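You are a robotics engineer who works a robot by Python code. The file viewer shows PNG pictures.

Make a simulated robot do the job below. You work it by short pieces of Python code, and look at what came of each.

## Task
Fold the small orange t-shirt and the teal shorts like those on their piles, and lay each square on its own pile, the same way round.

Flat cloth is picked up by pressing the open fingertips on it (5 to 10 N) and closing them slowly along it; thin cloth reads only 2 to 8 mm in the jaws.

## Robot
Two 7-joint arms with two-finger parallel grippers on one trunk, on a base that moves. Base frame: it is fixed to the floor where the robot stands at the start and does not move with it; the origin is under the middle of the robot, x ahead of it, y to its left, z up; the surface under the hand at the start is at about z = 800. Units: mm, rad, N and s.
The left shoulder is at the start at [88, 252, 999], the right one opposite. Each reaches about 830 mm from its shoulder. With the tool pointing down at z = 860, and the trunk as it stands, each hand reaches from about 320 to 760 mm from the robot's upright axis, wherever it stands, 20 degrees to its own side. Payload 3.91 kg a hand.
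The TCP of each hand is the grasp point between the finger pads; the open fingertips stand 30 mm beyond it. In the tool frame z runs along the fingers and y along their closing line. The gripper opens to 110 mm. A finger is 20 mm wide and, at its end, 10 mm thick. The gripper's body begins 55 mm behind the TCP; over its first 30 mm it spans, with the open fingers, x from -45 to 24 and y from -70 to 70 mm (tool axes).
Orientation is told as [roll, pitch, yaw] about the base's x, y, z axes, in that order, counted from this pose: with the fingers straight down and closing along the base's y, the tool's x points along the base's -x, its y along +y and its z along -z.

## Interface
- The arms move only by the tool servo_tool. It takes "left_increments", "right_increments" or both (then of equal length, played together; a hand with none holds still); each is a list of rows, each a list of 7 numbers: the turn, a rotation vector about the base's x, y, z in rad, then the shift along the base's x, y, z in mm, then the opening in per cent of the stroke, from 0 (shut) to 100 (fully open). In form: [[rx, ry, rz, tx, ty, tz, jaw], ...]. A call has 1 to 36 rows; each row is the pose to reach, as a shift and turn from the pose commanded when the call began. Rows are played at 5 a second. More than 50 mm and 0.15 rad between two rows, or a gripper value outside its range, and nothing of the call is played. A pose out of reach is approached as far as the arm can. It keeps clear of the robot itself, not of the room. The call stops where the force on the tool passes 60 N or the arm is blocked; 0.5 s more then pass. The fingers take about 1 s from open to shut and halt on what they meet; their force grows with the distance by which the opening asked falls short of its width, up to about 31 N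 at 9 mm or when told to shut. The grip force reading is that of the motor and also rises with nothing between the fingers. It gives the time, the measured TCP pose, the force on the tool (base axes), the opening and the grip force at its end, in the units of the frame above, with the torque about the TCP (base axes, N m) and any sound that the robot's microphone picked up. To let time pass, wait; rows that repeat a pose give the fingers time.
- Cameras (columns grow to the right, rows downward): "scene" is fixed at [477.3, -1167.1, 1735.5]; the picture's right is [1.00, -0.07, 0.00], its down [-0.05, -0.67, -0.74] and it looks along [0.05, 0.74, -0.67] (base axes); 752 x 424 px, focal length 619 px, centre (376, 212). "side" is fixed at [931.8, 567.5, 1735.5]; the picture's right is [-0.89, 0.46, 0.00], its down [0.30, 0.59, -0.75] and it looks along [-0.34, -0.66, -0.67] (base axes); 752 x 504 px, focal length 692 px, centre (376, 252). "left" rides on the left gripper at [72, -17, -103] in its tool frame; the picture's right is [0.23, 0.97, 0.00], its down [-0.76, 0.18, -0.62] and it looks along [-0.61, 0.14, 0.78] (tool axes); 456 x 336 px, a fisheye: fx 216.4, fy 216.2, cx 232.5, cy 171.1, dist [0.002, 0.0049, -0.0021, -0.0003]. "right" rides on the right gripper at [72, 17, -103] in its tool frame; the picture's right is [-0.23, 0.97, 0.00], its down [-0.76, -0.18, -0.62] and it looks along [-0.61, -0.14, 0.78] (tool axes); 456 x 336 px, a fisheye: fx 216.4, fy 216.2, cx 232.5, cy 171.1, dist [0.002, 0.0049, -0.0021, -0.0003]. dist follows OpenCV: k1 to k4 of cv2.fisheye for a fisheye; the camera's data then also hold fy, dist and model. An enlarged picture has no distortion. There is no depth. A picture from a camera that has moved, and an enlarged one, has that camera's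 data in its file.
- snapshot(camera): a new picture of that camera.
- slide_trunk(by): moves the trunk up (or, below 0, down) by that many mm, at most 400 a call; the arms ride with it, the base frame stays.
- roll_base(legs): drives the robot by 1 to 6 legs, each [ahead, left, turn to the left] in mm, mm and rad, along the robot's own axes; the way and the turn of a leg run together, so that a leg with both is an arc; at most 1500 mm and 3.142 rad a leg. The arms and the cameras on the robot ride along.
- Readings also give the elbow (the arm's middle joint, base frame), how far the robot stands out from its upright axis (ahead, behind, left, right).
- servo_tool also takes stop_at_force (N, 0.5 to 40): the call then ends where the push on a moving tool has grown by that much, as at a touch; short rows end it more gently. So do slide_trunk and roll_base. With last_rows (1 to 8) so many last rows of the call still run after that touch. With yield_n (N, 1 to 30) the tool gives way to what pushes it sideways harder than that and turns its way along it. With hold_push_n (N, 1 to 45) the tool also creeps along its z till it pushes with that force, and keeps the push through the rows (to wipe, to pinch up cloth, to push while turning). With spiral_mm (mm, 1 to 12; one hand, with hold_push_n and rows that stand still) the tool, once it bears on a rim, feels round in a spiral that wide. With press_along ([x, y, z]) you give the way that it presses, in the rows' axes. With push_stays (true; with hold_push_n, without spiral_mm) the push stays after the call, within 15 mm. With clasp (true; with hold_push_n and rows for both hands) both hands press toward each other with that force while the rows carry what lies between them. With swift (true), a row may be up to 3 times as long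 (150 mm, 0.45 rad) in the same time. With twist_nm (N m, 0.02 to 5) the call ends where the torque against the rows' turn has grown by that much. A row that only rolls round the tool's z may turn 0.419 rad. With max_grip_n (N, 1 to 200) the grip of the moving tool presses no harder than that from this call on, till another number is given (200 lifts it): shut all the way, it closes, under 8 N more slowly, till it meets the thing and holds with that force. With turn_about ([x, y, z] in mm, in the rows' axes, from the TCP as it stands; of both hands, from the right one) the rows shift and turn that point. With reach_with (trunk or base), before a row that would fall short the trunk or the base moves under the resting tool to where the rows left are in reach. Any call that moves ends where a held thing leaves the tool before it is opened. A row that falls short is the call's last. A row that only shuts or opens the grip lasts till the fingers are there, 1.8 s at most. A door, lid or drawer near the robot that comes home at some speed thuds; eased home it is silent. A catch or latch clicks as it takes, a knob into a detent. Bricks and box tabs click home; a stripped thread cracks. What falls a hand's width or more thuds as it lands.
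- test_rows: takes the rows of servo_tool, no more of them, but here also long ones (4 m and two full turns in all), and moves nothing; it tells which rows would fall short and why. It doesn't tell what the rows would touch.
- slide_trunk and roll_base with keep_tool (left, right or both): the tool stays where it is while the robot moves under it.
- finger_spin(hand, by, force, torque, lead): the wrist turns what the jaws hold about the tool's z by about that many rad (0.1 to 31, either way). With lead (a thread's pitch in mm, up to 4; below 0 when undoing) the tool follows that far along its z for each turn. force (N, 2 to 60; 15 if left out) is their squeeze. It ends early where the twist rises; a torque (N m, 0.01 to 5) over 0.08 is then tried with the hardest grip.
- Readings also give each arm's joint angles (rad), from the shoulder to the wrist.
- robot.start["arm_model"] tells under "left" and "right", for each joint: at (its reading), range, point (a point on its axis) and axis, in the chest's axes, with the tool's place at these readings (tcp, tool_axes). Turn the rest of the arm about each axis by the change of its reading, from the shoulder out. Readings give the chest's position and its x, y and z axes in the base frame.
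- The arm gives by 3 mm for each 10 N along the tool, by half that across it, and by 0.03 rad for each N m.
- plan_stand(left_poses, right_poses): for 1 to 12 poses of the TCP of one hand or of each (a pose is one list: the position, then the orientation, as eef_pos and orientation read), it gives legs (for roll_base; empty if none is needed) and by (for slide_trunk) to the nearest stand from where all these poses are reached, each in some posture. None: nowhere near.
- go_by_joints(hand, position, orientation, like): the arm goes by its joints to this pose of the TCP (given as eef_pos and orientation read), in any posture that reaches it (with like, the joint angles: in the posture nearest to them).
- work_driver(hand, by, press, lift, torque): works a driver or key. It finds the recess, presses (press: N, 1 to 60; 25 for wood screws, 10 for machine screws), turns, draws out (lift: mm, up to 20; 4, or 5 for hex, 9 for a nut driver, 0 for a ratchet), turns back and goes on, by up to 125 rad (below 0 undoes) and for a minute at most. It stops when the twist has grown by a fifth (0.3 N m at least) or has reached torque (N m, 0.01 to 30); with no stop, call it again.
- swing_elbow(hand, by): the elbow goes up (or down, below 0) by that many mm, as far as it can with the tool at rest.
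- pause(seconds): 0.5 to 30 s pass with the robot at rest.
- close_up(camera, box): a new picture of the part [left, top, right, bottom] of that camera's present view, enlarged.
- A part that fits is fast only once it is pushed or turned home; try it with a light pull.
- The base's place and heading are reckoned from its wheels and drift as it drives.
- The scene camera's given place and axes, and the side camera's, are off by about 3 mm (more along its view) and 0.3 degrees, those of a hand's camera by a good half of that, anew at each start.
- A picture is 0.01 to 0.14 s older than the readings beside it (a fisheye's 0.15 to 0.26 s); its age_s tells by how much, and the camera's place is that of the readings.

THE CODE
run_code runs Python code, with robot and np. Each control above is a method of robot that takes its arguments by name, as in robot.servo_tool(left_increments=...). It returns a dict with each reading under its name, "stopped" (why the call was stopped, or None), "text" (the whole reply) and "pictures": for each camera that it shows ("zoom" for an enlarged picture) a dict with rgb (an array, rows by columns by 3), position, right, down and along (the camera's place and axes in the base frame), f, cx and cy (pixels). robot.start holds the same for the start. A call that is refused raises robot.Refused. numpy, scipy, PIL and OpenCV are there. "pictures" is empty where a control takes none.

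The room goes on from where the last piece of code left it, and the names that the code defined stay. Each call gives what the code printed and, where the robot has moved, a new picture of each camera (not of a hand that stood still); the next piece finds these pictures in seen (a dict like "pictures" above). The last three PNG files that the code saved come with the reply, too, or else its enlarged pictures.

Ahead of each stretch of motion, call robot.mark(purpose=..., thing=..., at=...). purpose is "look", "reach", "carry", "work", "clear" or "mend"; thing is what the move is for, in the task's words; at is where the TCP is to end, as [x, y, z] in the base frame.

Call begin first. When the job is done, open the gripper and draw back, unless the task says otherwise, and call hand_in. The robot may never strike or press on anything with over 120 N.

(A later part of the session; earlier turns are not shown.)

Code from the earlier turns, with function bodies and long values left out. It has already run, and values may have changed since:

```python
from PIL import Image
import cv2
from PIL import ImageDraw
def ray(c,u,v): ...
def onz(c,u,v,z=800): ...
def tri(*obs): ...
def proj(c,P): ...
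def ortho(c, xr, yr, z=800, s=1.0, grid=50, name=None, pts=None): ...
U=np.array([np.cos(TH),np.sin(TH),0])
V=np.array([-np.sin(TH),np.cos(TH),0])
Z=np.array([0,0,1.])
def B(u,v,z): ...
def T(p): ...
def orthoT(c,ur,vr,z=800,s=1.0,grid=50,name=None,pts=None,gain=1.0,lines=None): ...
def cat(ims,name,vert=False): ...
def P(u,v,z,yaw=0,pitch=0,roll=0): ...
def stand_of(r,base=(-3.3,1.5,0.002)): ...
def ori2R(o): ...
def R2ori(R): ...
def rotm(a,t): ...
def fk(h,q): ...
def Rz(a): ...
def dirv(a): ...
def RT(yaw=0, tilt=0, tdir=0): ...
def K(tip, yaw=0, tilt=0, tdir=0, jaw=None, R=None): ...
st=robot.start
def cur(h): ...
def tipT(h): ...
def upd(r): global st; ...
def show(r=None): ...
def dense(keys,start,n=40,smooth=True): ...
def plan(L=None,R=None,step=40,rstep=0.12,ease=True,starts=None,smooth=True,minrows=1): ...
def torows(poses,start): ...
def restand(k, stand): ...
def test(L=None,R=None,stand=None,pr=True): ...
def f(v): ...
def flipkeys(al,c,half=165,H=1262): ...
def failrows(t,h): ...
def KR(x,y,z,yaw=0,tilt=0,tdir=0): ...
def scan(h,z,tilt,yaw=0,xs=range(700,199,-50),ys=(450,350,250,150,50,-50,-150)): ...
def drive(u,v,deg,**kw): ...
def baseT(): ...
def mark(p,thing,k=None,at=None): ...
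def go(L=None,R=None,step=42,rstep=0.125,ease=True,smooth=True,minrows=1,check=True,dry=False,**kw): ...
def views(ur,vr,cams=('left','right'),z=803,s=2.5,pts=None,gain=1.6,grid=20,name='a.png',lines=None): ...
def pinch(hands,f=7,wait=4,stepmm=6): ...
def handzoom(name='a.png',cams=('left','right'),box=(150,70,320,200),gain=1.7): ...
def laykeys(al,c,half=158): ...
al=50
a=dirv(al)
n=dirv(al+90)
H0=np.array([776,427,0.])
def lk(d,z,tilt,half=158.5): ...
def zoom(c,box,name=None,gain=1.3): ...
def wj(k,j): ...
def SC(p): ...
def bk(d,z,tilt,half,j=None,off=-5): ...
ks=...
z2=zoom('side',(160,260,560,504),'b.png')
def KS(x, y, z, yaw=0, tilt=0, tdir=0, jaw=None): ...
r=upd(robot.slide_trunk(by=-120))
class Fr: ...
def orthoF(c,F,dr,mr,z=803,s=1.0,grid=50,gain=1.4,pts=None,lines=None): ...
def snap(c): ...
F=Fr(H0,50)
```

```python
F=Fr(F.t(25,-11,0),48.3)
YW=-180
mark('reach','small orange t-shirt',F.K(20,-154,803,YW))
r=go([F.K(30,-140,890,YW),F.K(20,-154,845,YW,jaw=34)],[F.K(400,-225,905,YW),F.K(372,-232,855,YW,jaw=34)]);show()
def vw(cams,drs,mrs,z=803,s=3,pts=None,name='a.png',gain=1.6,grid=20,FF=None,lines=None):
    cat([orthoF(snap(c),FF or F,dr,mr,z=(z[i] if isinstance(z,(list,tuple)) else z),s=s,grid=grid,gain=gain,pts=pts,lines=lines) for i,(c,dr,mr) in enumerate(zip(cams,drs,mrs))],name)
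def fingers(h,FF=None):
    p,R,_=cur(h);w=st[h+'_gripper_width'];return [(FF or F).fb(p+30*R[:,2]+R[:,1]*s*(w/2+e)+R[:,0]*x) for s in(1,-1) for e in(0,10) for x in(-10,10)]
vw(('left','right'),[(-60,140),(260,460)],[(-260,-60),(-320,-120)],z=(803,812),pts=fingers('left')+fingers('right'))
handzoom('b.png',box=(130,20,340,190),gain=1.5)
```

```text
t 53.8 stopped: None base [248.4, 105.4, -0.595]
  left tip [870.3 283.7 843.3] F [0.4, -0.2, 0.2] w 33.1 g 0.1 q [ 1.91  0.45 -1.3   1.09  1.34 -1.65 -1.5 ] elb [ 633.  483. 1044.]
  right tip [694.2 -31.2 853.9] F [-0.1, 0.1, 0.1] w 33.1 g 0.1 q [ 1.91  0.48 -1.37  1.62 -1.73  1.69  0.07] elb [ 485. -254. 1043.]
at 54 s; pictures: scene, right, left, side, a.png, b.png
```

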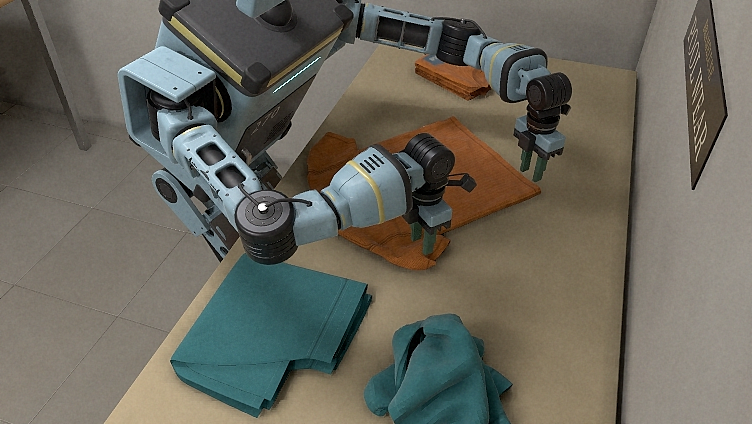

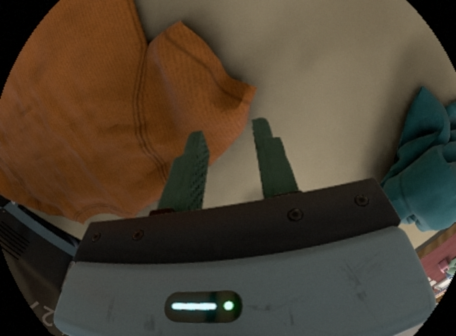

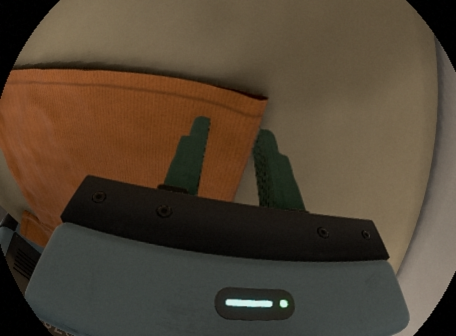

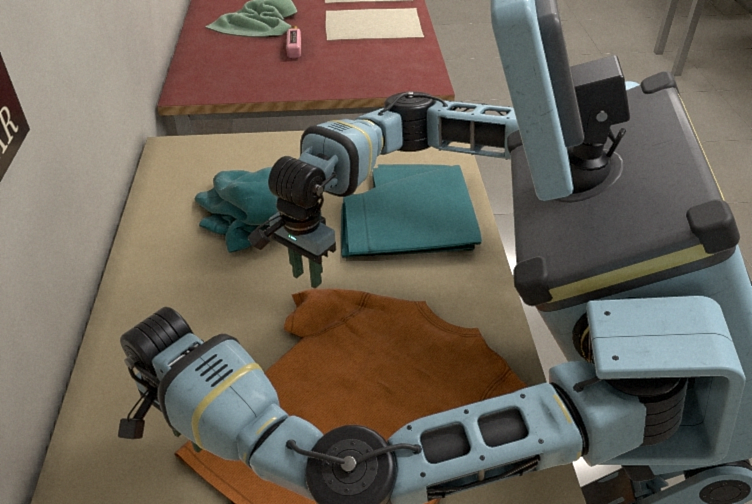

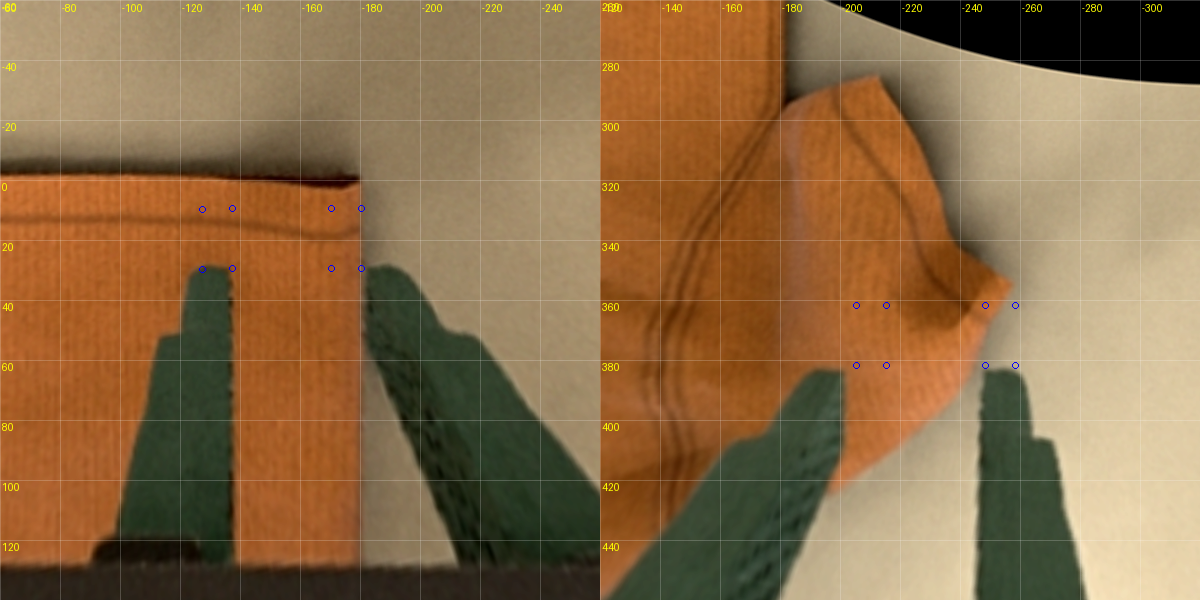

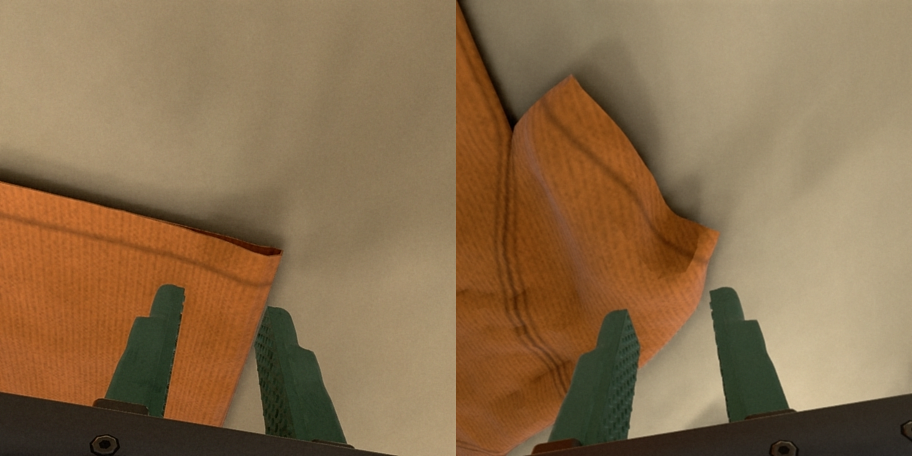

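```python
r=go([F.K(17,-153,825,YW),F.K(17,-153,804,YW)],[F.K(361,-225,832,YW),F.K(361,-225,804,YW)],step=22)
r=pinch(['left','right'],7,wait=3,stepmm=8.5);show();handzoom(box=(130,20,340,190),gain=1.5)
```

```text
t 62.4 stopped: None base [248.5, 105.4, -0.595]
  left tip [871.1 286.1 799.4] F [0.2, 0.5, 6.9] w 4.0 g 30.9 q [ 1.84  0.44 -1.31  1.05  1.29 -1.58 -1.53] elb [ 631.  479. 1023.]
  right tip [695.9 -17.3 799.4] F [-0.5, 1.0, 7.1] w 8.6 g 4.4 q [ 1.83  0.45 -1.42  1.58 -1.81  1.6   0.07] elb [ 485. -244. 1015.]
at 62 s; pictures: scene, right, left, side, a.png
```

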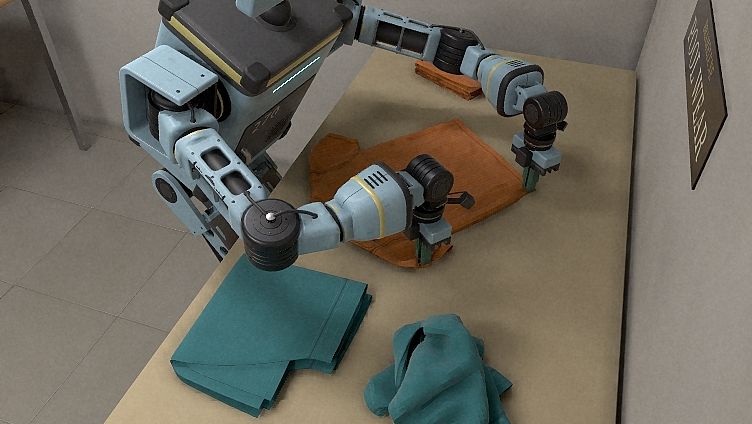

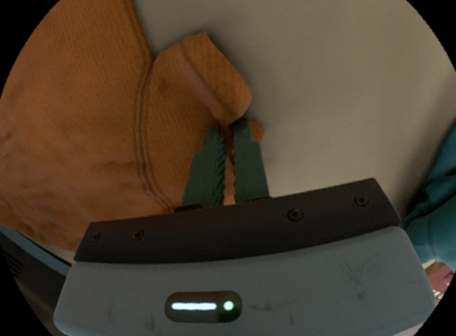

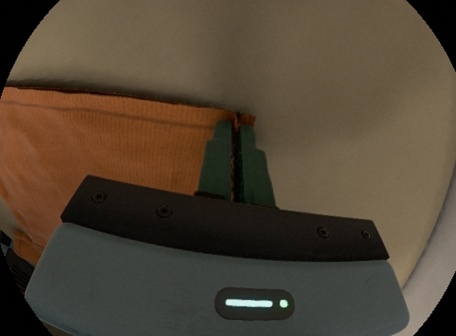

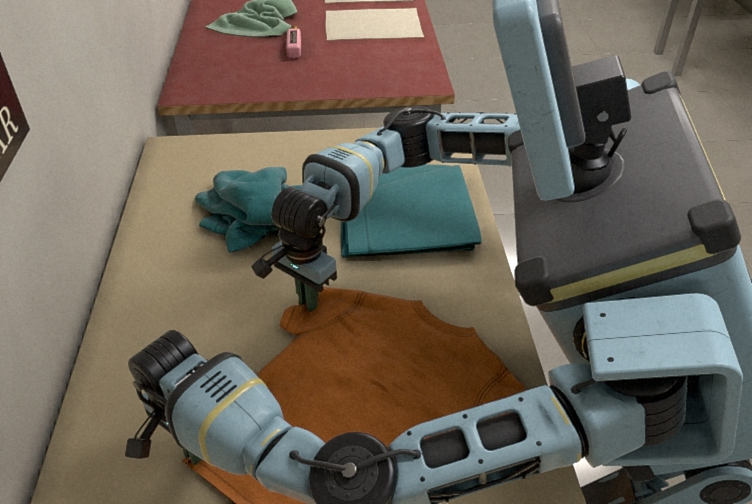

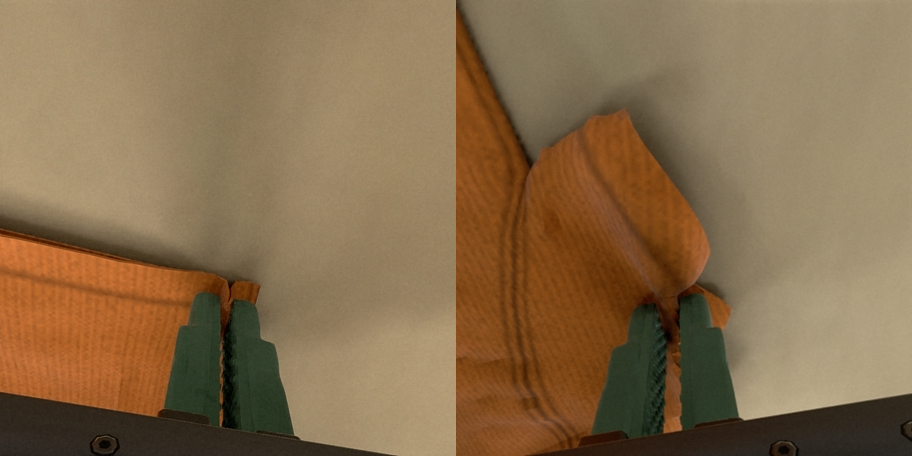

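```python
cat([orthoF(c,F,(-40,540),(-320,320),s=1.15,grid=20) for c in(zoom('scene',(300,110,560,290)),zoom('side',(160,260,560,504)))],'a.png')
cat([orthoF(seen[c],F,(-40,540),(-320,320),s=1.15,grid=20) for c in('left','right')],'b.png')
```

```text
at 62 s; pictures: a.png, b.png
```

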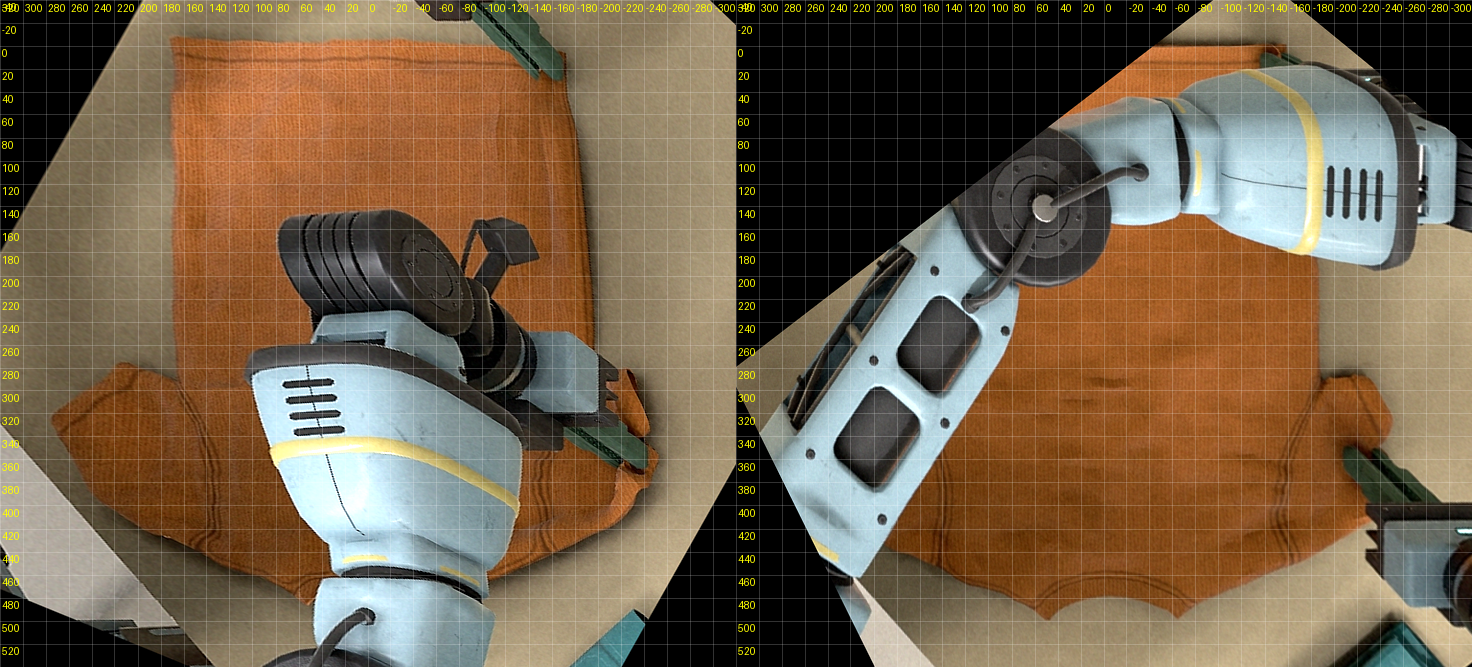

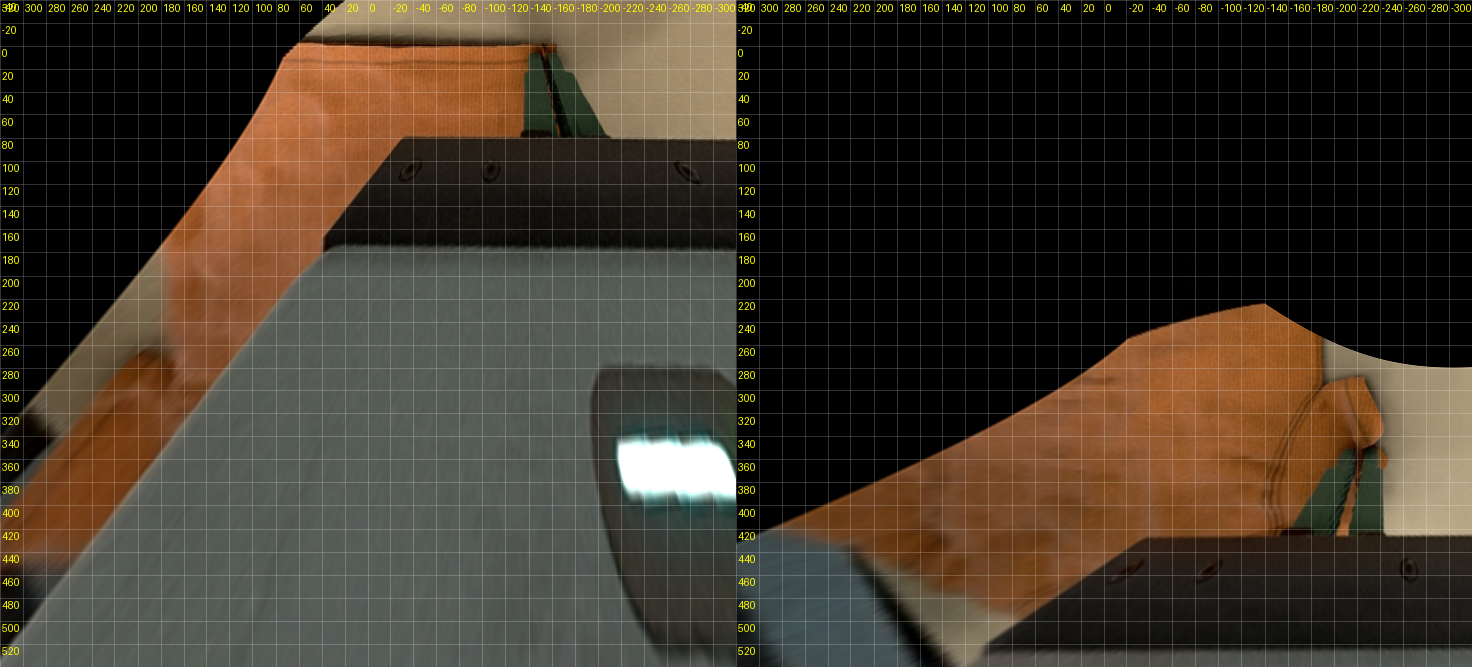

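```python
F=Fr(F.t(0,-10,0),48.3)
print(F.f(tipT('left')),F.f(tipT('right')))
def arc(F,d0,d1,m0,m1,h,z1,yaw,tilt,sg,ts=(0.08,0.22,0.38,0.55,0.72,0.87,1.0),z0=800):
    ks=[]
    for t in ts:
        c=(1-np.cos(np.pi*t))/2
        ks.append(F.K(d0+(d1-d0)*c,m0+(m1-m0)*c,z0+(z1-z0)*c+h*np.sin(np.pi*t),yaw,tilt*t,sg*90))
    return ks
Lk=arc(F,17,17,-143,-57,36,820,YW,35,-1);Rk=arc(F,361,361,-215,25,110,822,YW,30,-1)
mark('work','small orange t-shirt',Rk[-1])
r=go(Lk,Rk,step=24);show()
def overview(dr=(-40,540),mr=(-320,320),s=1.15,name='a.png',z=803,sb=(300,110,560,290),db=(160,260,560,504),grid=20,FF=None):
    global zA,zB
    zA=zoom('scene',sb);zB=zoom('side',db)
    cat([orthoF(c,FF or F,dr,mr,s=s,grid=grid,z=z) for c in(zA,zB)],name)
overview()
```

```text
[  17.2 -143.   799.4] [ 360.4 -214.   799.4]
t 66.3 stopped: None base [248.5, 105.4, -0.595]
  left tip [807.1 344.4 816.3] F [-0.2, -0.4, 0.1] w 4.0 g 31.0 q [ 1.51  1.07 -1.14  1.92  1.12 -0.99 -1.26] elb [ 520.  667. 1005.]
  right tip [518.  139.8 818.5] F [0.2, 0.0, 0.0] w 4.0 g 25.5 q [ 2.2  -0.16 -1.91  2.1  -1.83  1.7   1.24] elb [ 544.  -54. 1120.]
at 66 s; pictures: scene, right, left, side, a.png
```

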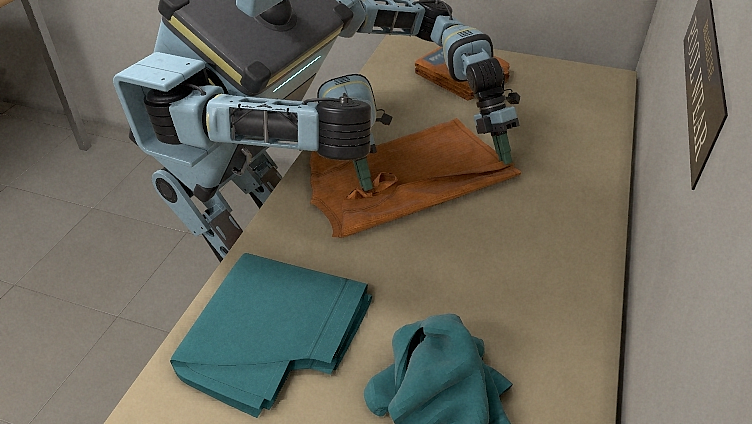

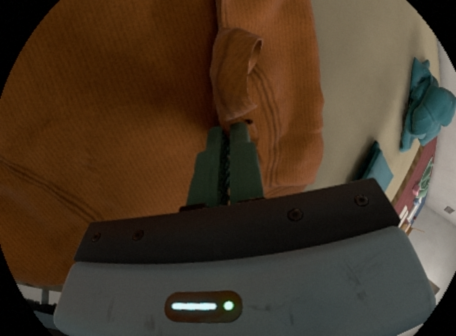

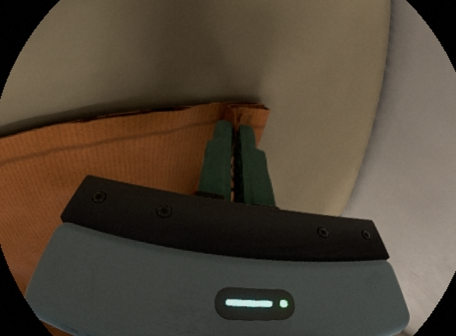

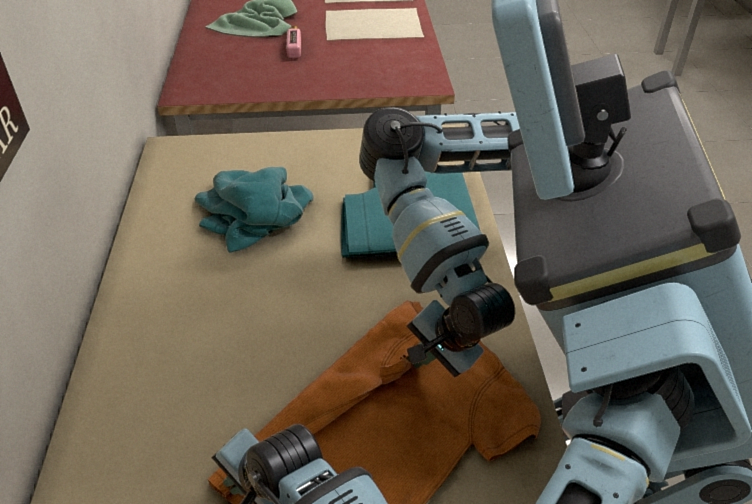

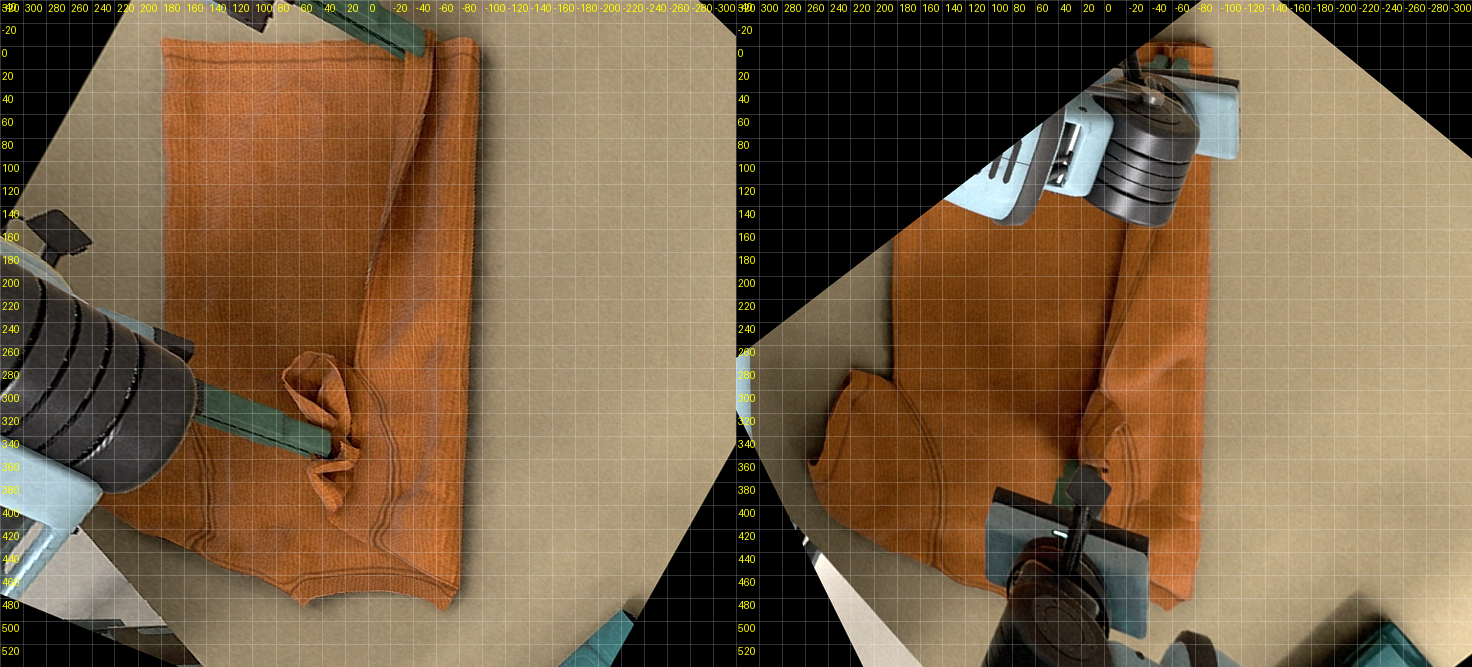

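```python
mark('work','small orange t-shirt',F.K(361,-17,822,YW,20,-90))
r=go([F.K(17,-58,822,YW,33,-90),F.K(17,-60,824,YW,30,-90),F.K(17,-59,820,YW,28,-90)],[F.K(361,5,852,YW,26,-90),F.K(361,-28,862,YW,22,-90),F.K(361,-18,824,YW,20,-90)],step=18);show();overview()
```

```text
t 68.5 stopped: None base [248.5, 105.4, -0.595]
  left tip [809.  341.5 820.3] F [-0.2, -0.1, -0.3] w 4.0 g 31.0 q [ 1.58  1.   -1.15  1.86  1.17 -1.14 -1.28] elb [ 538.  651. 1007.]
  right tip [548.8 112.9 823.7] F [0.3, -0.1, -0.1] w 4.0 g 25.0 q [ 2.19  0.07 -1.86  2.1  -1.81  1.57  1.01] elb [ 539. -129. 1120.]
at 68 s; pictures: scene, right, left, side, a.png
```

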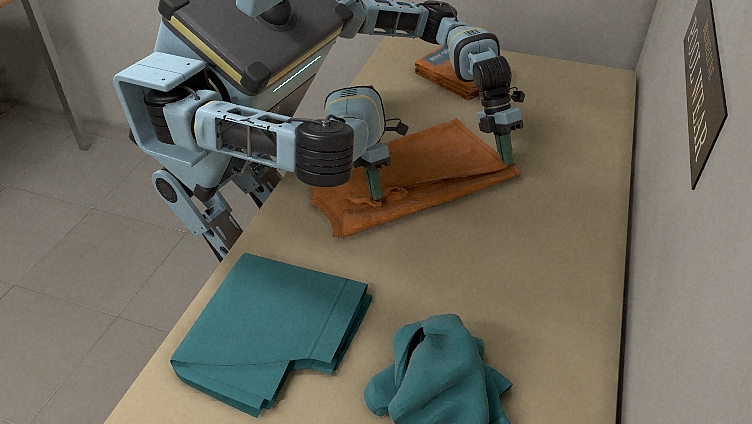

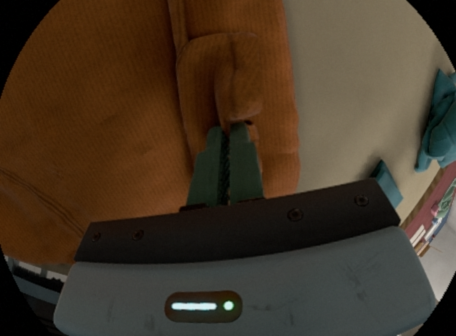

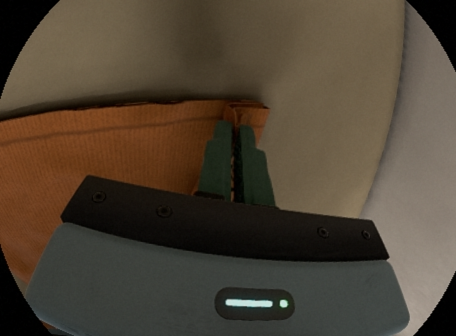

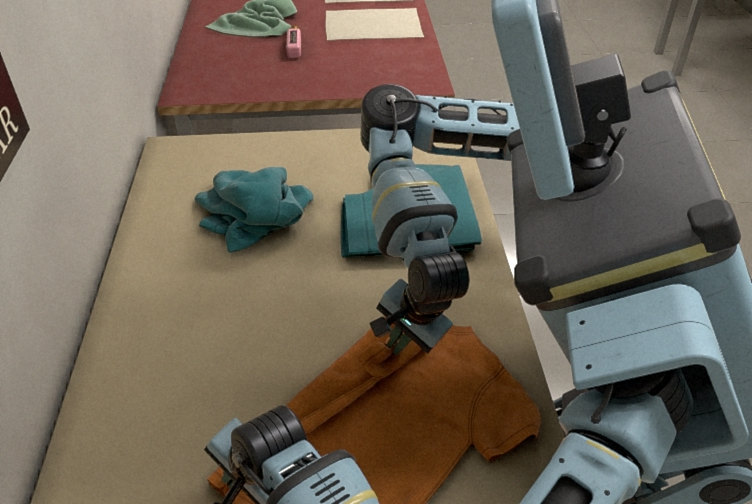

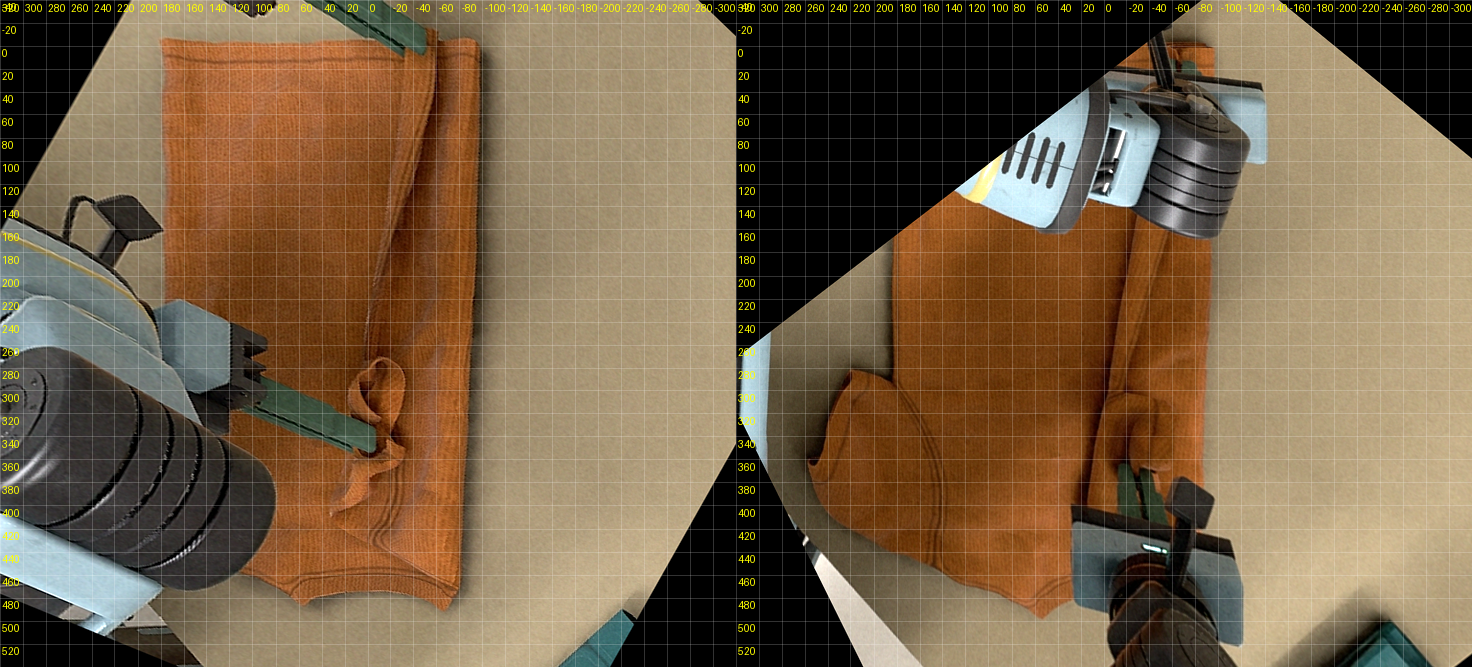

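```python
mark('mend','small orange t-shirt',F.K(361,-15,822,YW,20,-90))
Lk=[F.K(17,-64,828,YW,24,-90),F.K(17,-76,834,YW,18,-90),F.K(17,-84,834,YW,14,-90),F.K(17,-74,832,YW,20,-90),F.K(17,-63,826,YW,26,-90),F.K(17,-58,819,YW,30,-90)]
Rk=[F.K(361,-45,875,YW,14,-90),F.K(361,-95,895,YW,6,-90),F.K(361,-128,885,YW,2,-90),F.K(361,-85,888,YW,10,-90),F.K(361,-38,862,YW,18,-90),F.K(361,-15,823,YW,24,-90)]
r=go(Lk,Rk,step=22);show();overview()
```

```text
t 72.1 stopped: None base [248.5, 105.4, -0.595]
  left tip [807.6 342.6 818.4] F [-0.2, -0.6, 0.0] w 4.0 g 31.1 q [ 1.57  1.02 -1.16  1.88  1.17 -1.1  -1.28] elb [ 533.  656. 1007.]
  right tip [546.7 114.4 822.9] F [0.1, -0.1, 0.1] w 4.0 g 25.4 q [ 2.2   0.02 -1.88  2.11 -1.84  1.62  1.07] elb [ 541. -113. 1121.]
at 72 s; pictures: scene, right, side, a.png
```

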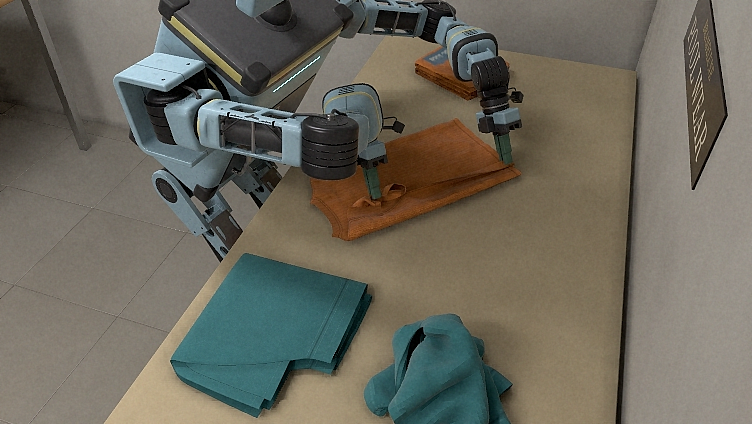

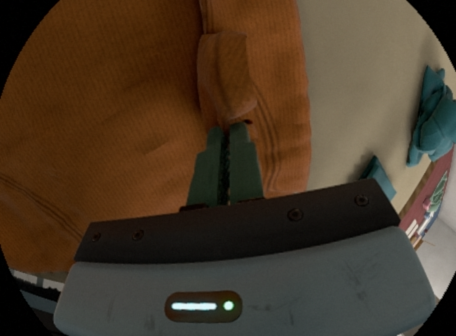

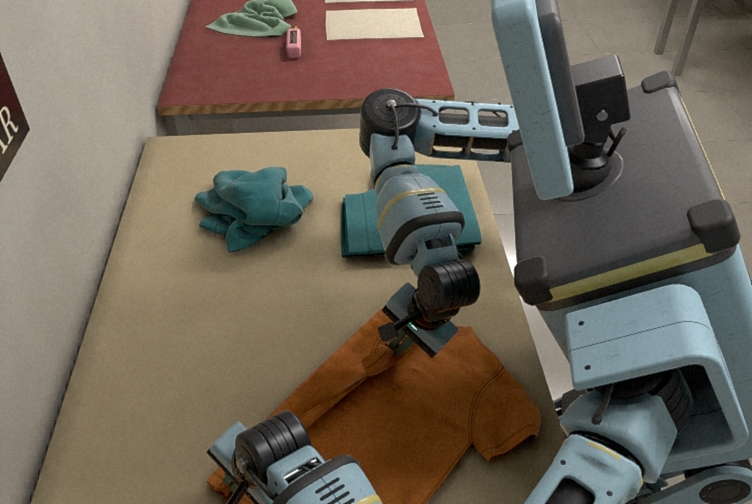

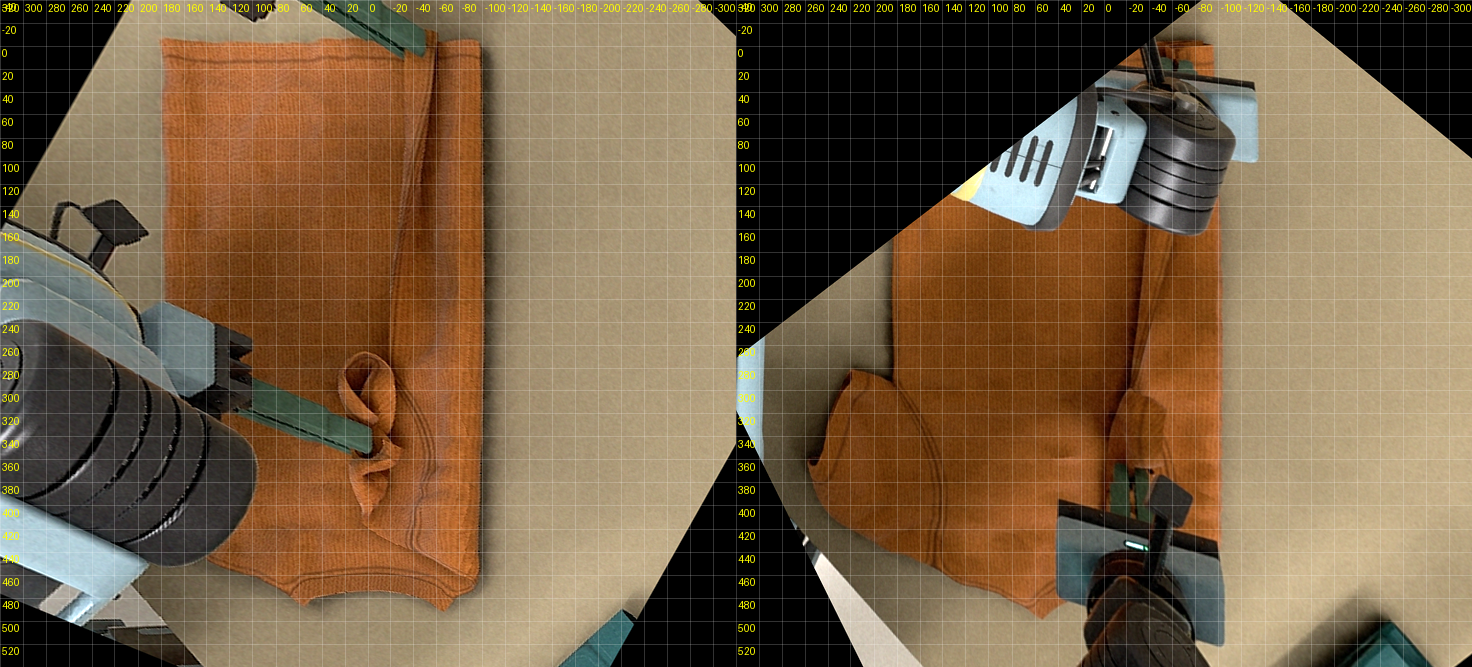

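```python
mark('clear','small orange t-shirt',F.K(361,100,900,YW))
r=go([F.K(17,-56,822,YW,22,-90,jaw=22)],[F.K(361,-13,823,YW,18,-90,jaw=24)],minrows=2)
Lk=[F.K(17,-40,818,YW,8,-90),F.K(17,-15,816,YW,2,-90),F.K(17,5,818,YW,0,-90),F.K(20,40,900,YW,0,-90,jaw=34)]
Rk=[F.K(361,10,818,YW,6,-90),F.K(361,55,816,YW,0,-90),F.K(361,90,817,YW,0,-90),F.K(355,105,900,YW,0,-90,jaw=34)]
r=go(Lk,Rk,step=22);show();overview()
```

```text
t 75.6 stopped: None base [248.5, 105.4, -0.595]
  left tip [732.7 406.9 898.9] F [0.3, -0.1, -0.2] w 34.9 g 0.1 q [ 1.84  1.01 -1.16  1.89  1.49 -1.79 -1.26] elb [ 553.  650. 1055.]
  right tip [461.1 199.2 900.4] F [0.1, -0.2, 0.0] w 34.9 g 0.1 q [ 2.19 -0.02 -1.54  2.12 -1.48  1.55  1.1 ] elb [ 543.  -97. 1126.]
at 76 s; pictures: scene, right, left, side, a.png
```

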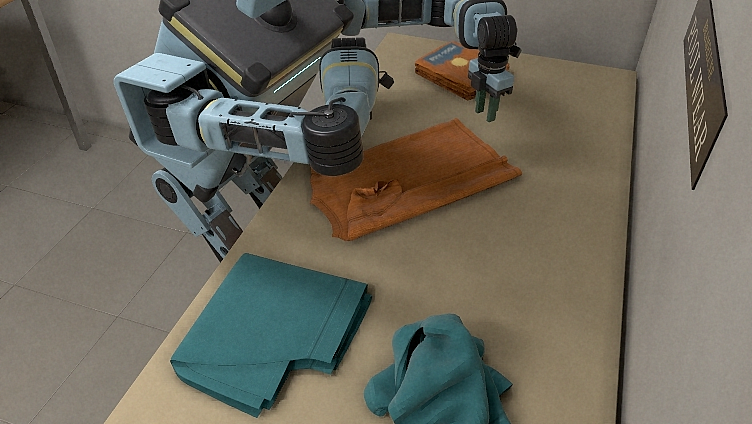

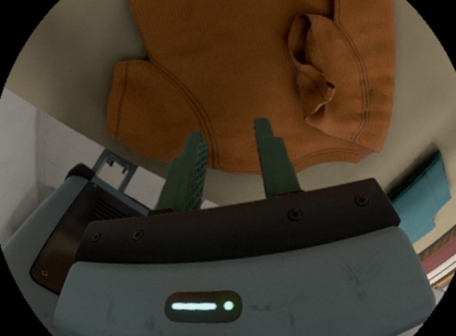

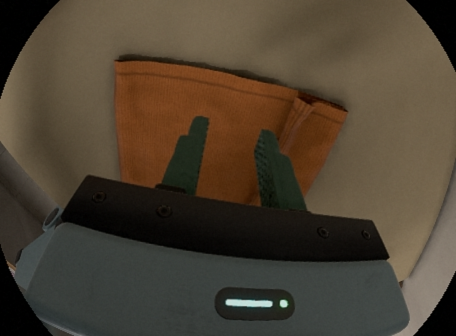

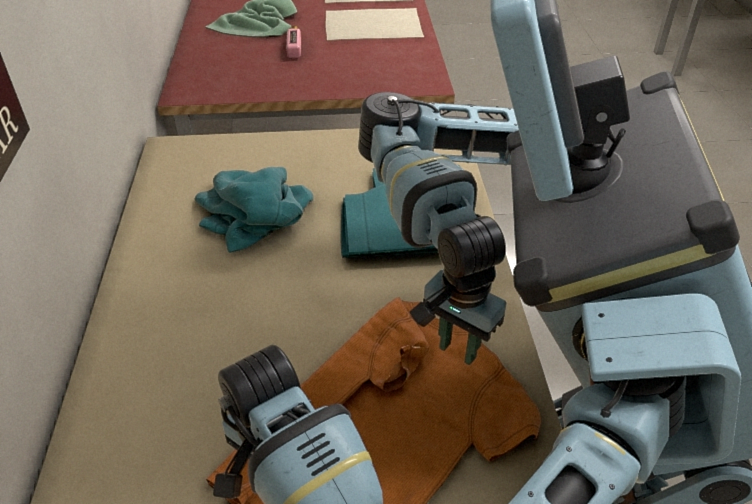

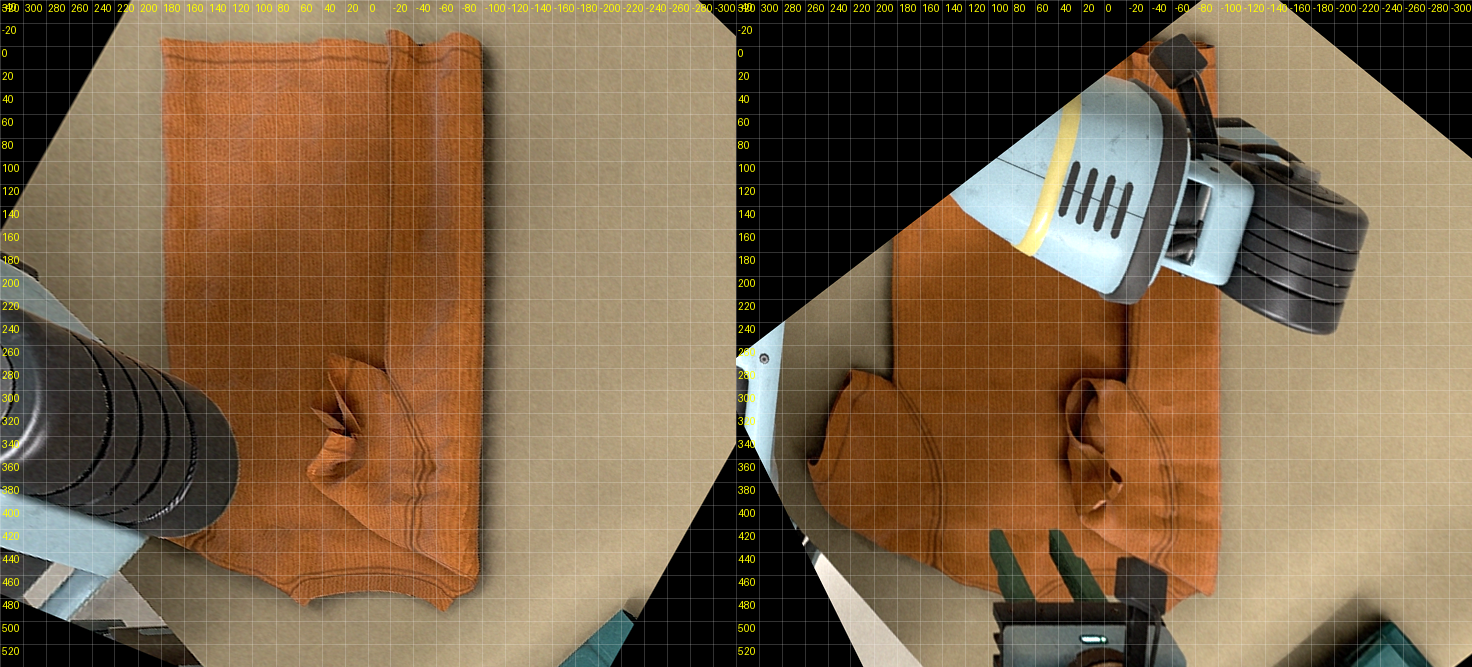

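```python
zr=zoom('right',(260,0,400,150));zl=zoom('left',(260,70,370,170))
cat([np.clip(zr['rgb']*2,0,255).astype(np.uint8),np.clip(zl['rgb']*1.8,0,255).astype(np.uint8)],'a.png')
zs1=zoom('scene',(335,160,435,225),'b.png',1.6);zs2=zoom('side',(350,310,450,400),'c.png',1.7)
```

```text
at 76 s; pictures: a.png, b.png, c.png
```

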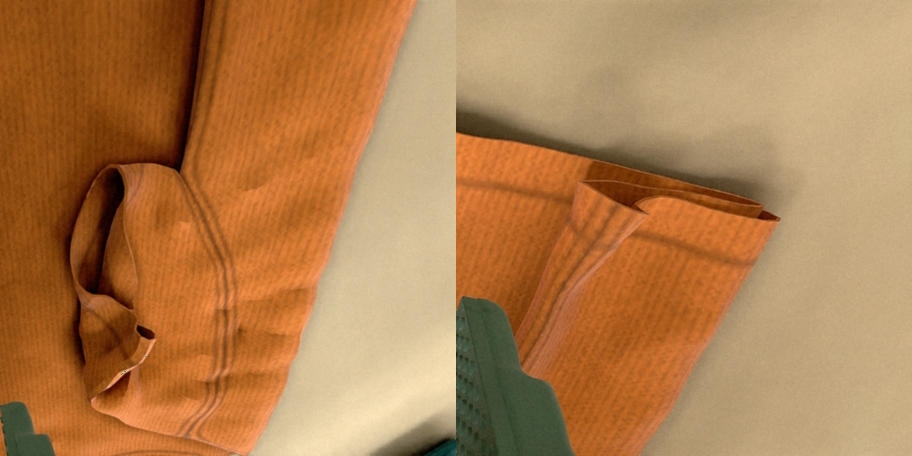

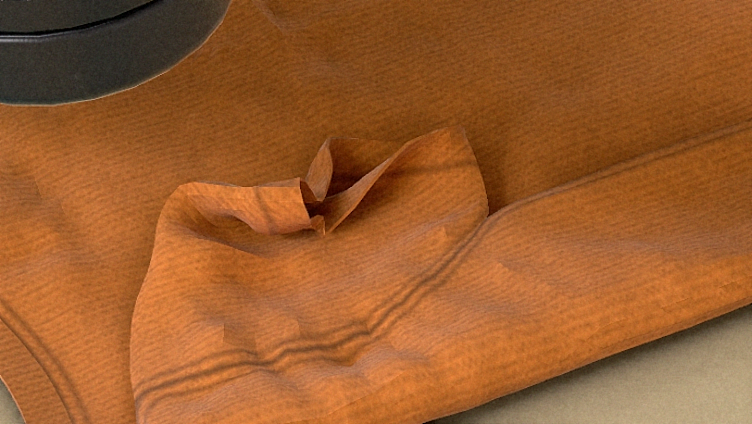

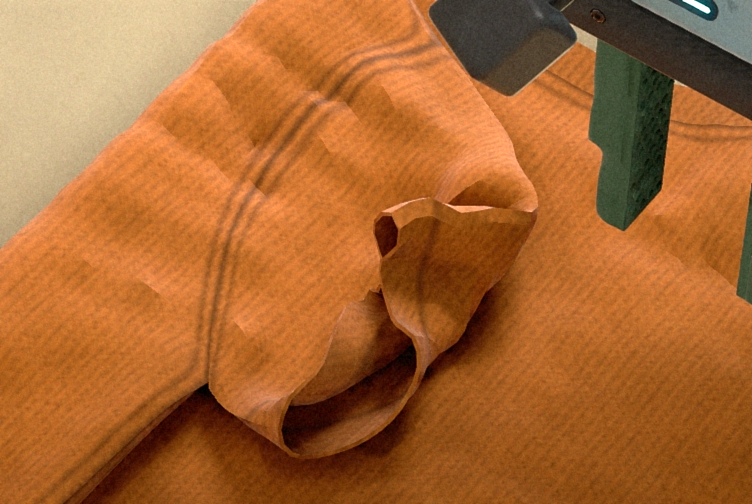

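```python
mark('mend','small orange t-shirt',F.K(368,100,808,YW))
Lk=[F.K(12,-30,870,YW,0,90,jaw=10),F.K(10,-60,825,YW,5,90,jaw=0),F.K(10,-56,808,YW,6,90),F.K(10,-38,807,YW,6,90),F.K(10,-15,806.5,YW,6,90),F.K(10,0,807,YW,6,90),F.K(14,25,860,YW,0,90)]
Rk=[F.K(368,0,885,YW,0,90,jaw=10),F.K(372,-45,835,YW,5,90,jaw=0),F.K(372,-36,809,YW,8,90),F.K(371,5,807.5,YW,8,90),F.K(368,60,806.5,YW,8,90),F.K(366,95,807,YW,8,90),F.K(360,115,870,YW,0,90)]
r=go(Lk,Rk,step=22);show();overview()
zr=zoom('right',(240,0,400,160));zl=zoom('left',(240,60,370,170))
cat([np.clip(zr['rgb']*2,0,255).astype(np.uint8),np.clip(zl['rgb']*1.8,0,255).astype(np.uint8)],'b.png')
```

```text
t 80.1 stopped: None base [248.5, 105.4, -0.595]
  left tip [747.7 399.7 860.7] F [0.4, -0.1, 0.1] w 0.0 g 24.4 q [ 1.79  0.98 -1.21  1.82  1.44 -1.71 -1.3 ] elb [ 558.  640. 1041.]
  right tip [450.4 201.9 869.6] F [0.2, -0.1, -0.2] w 0.0 g 24.1 q [ 2.09 -0.03 -1.58  2.14 -1.58  1.56  1.13] elb [ 545.  -94. 1092.]
at 80 s; pictures: scene, right, left, side, a.png, b.png
```

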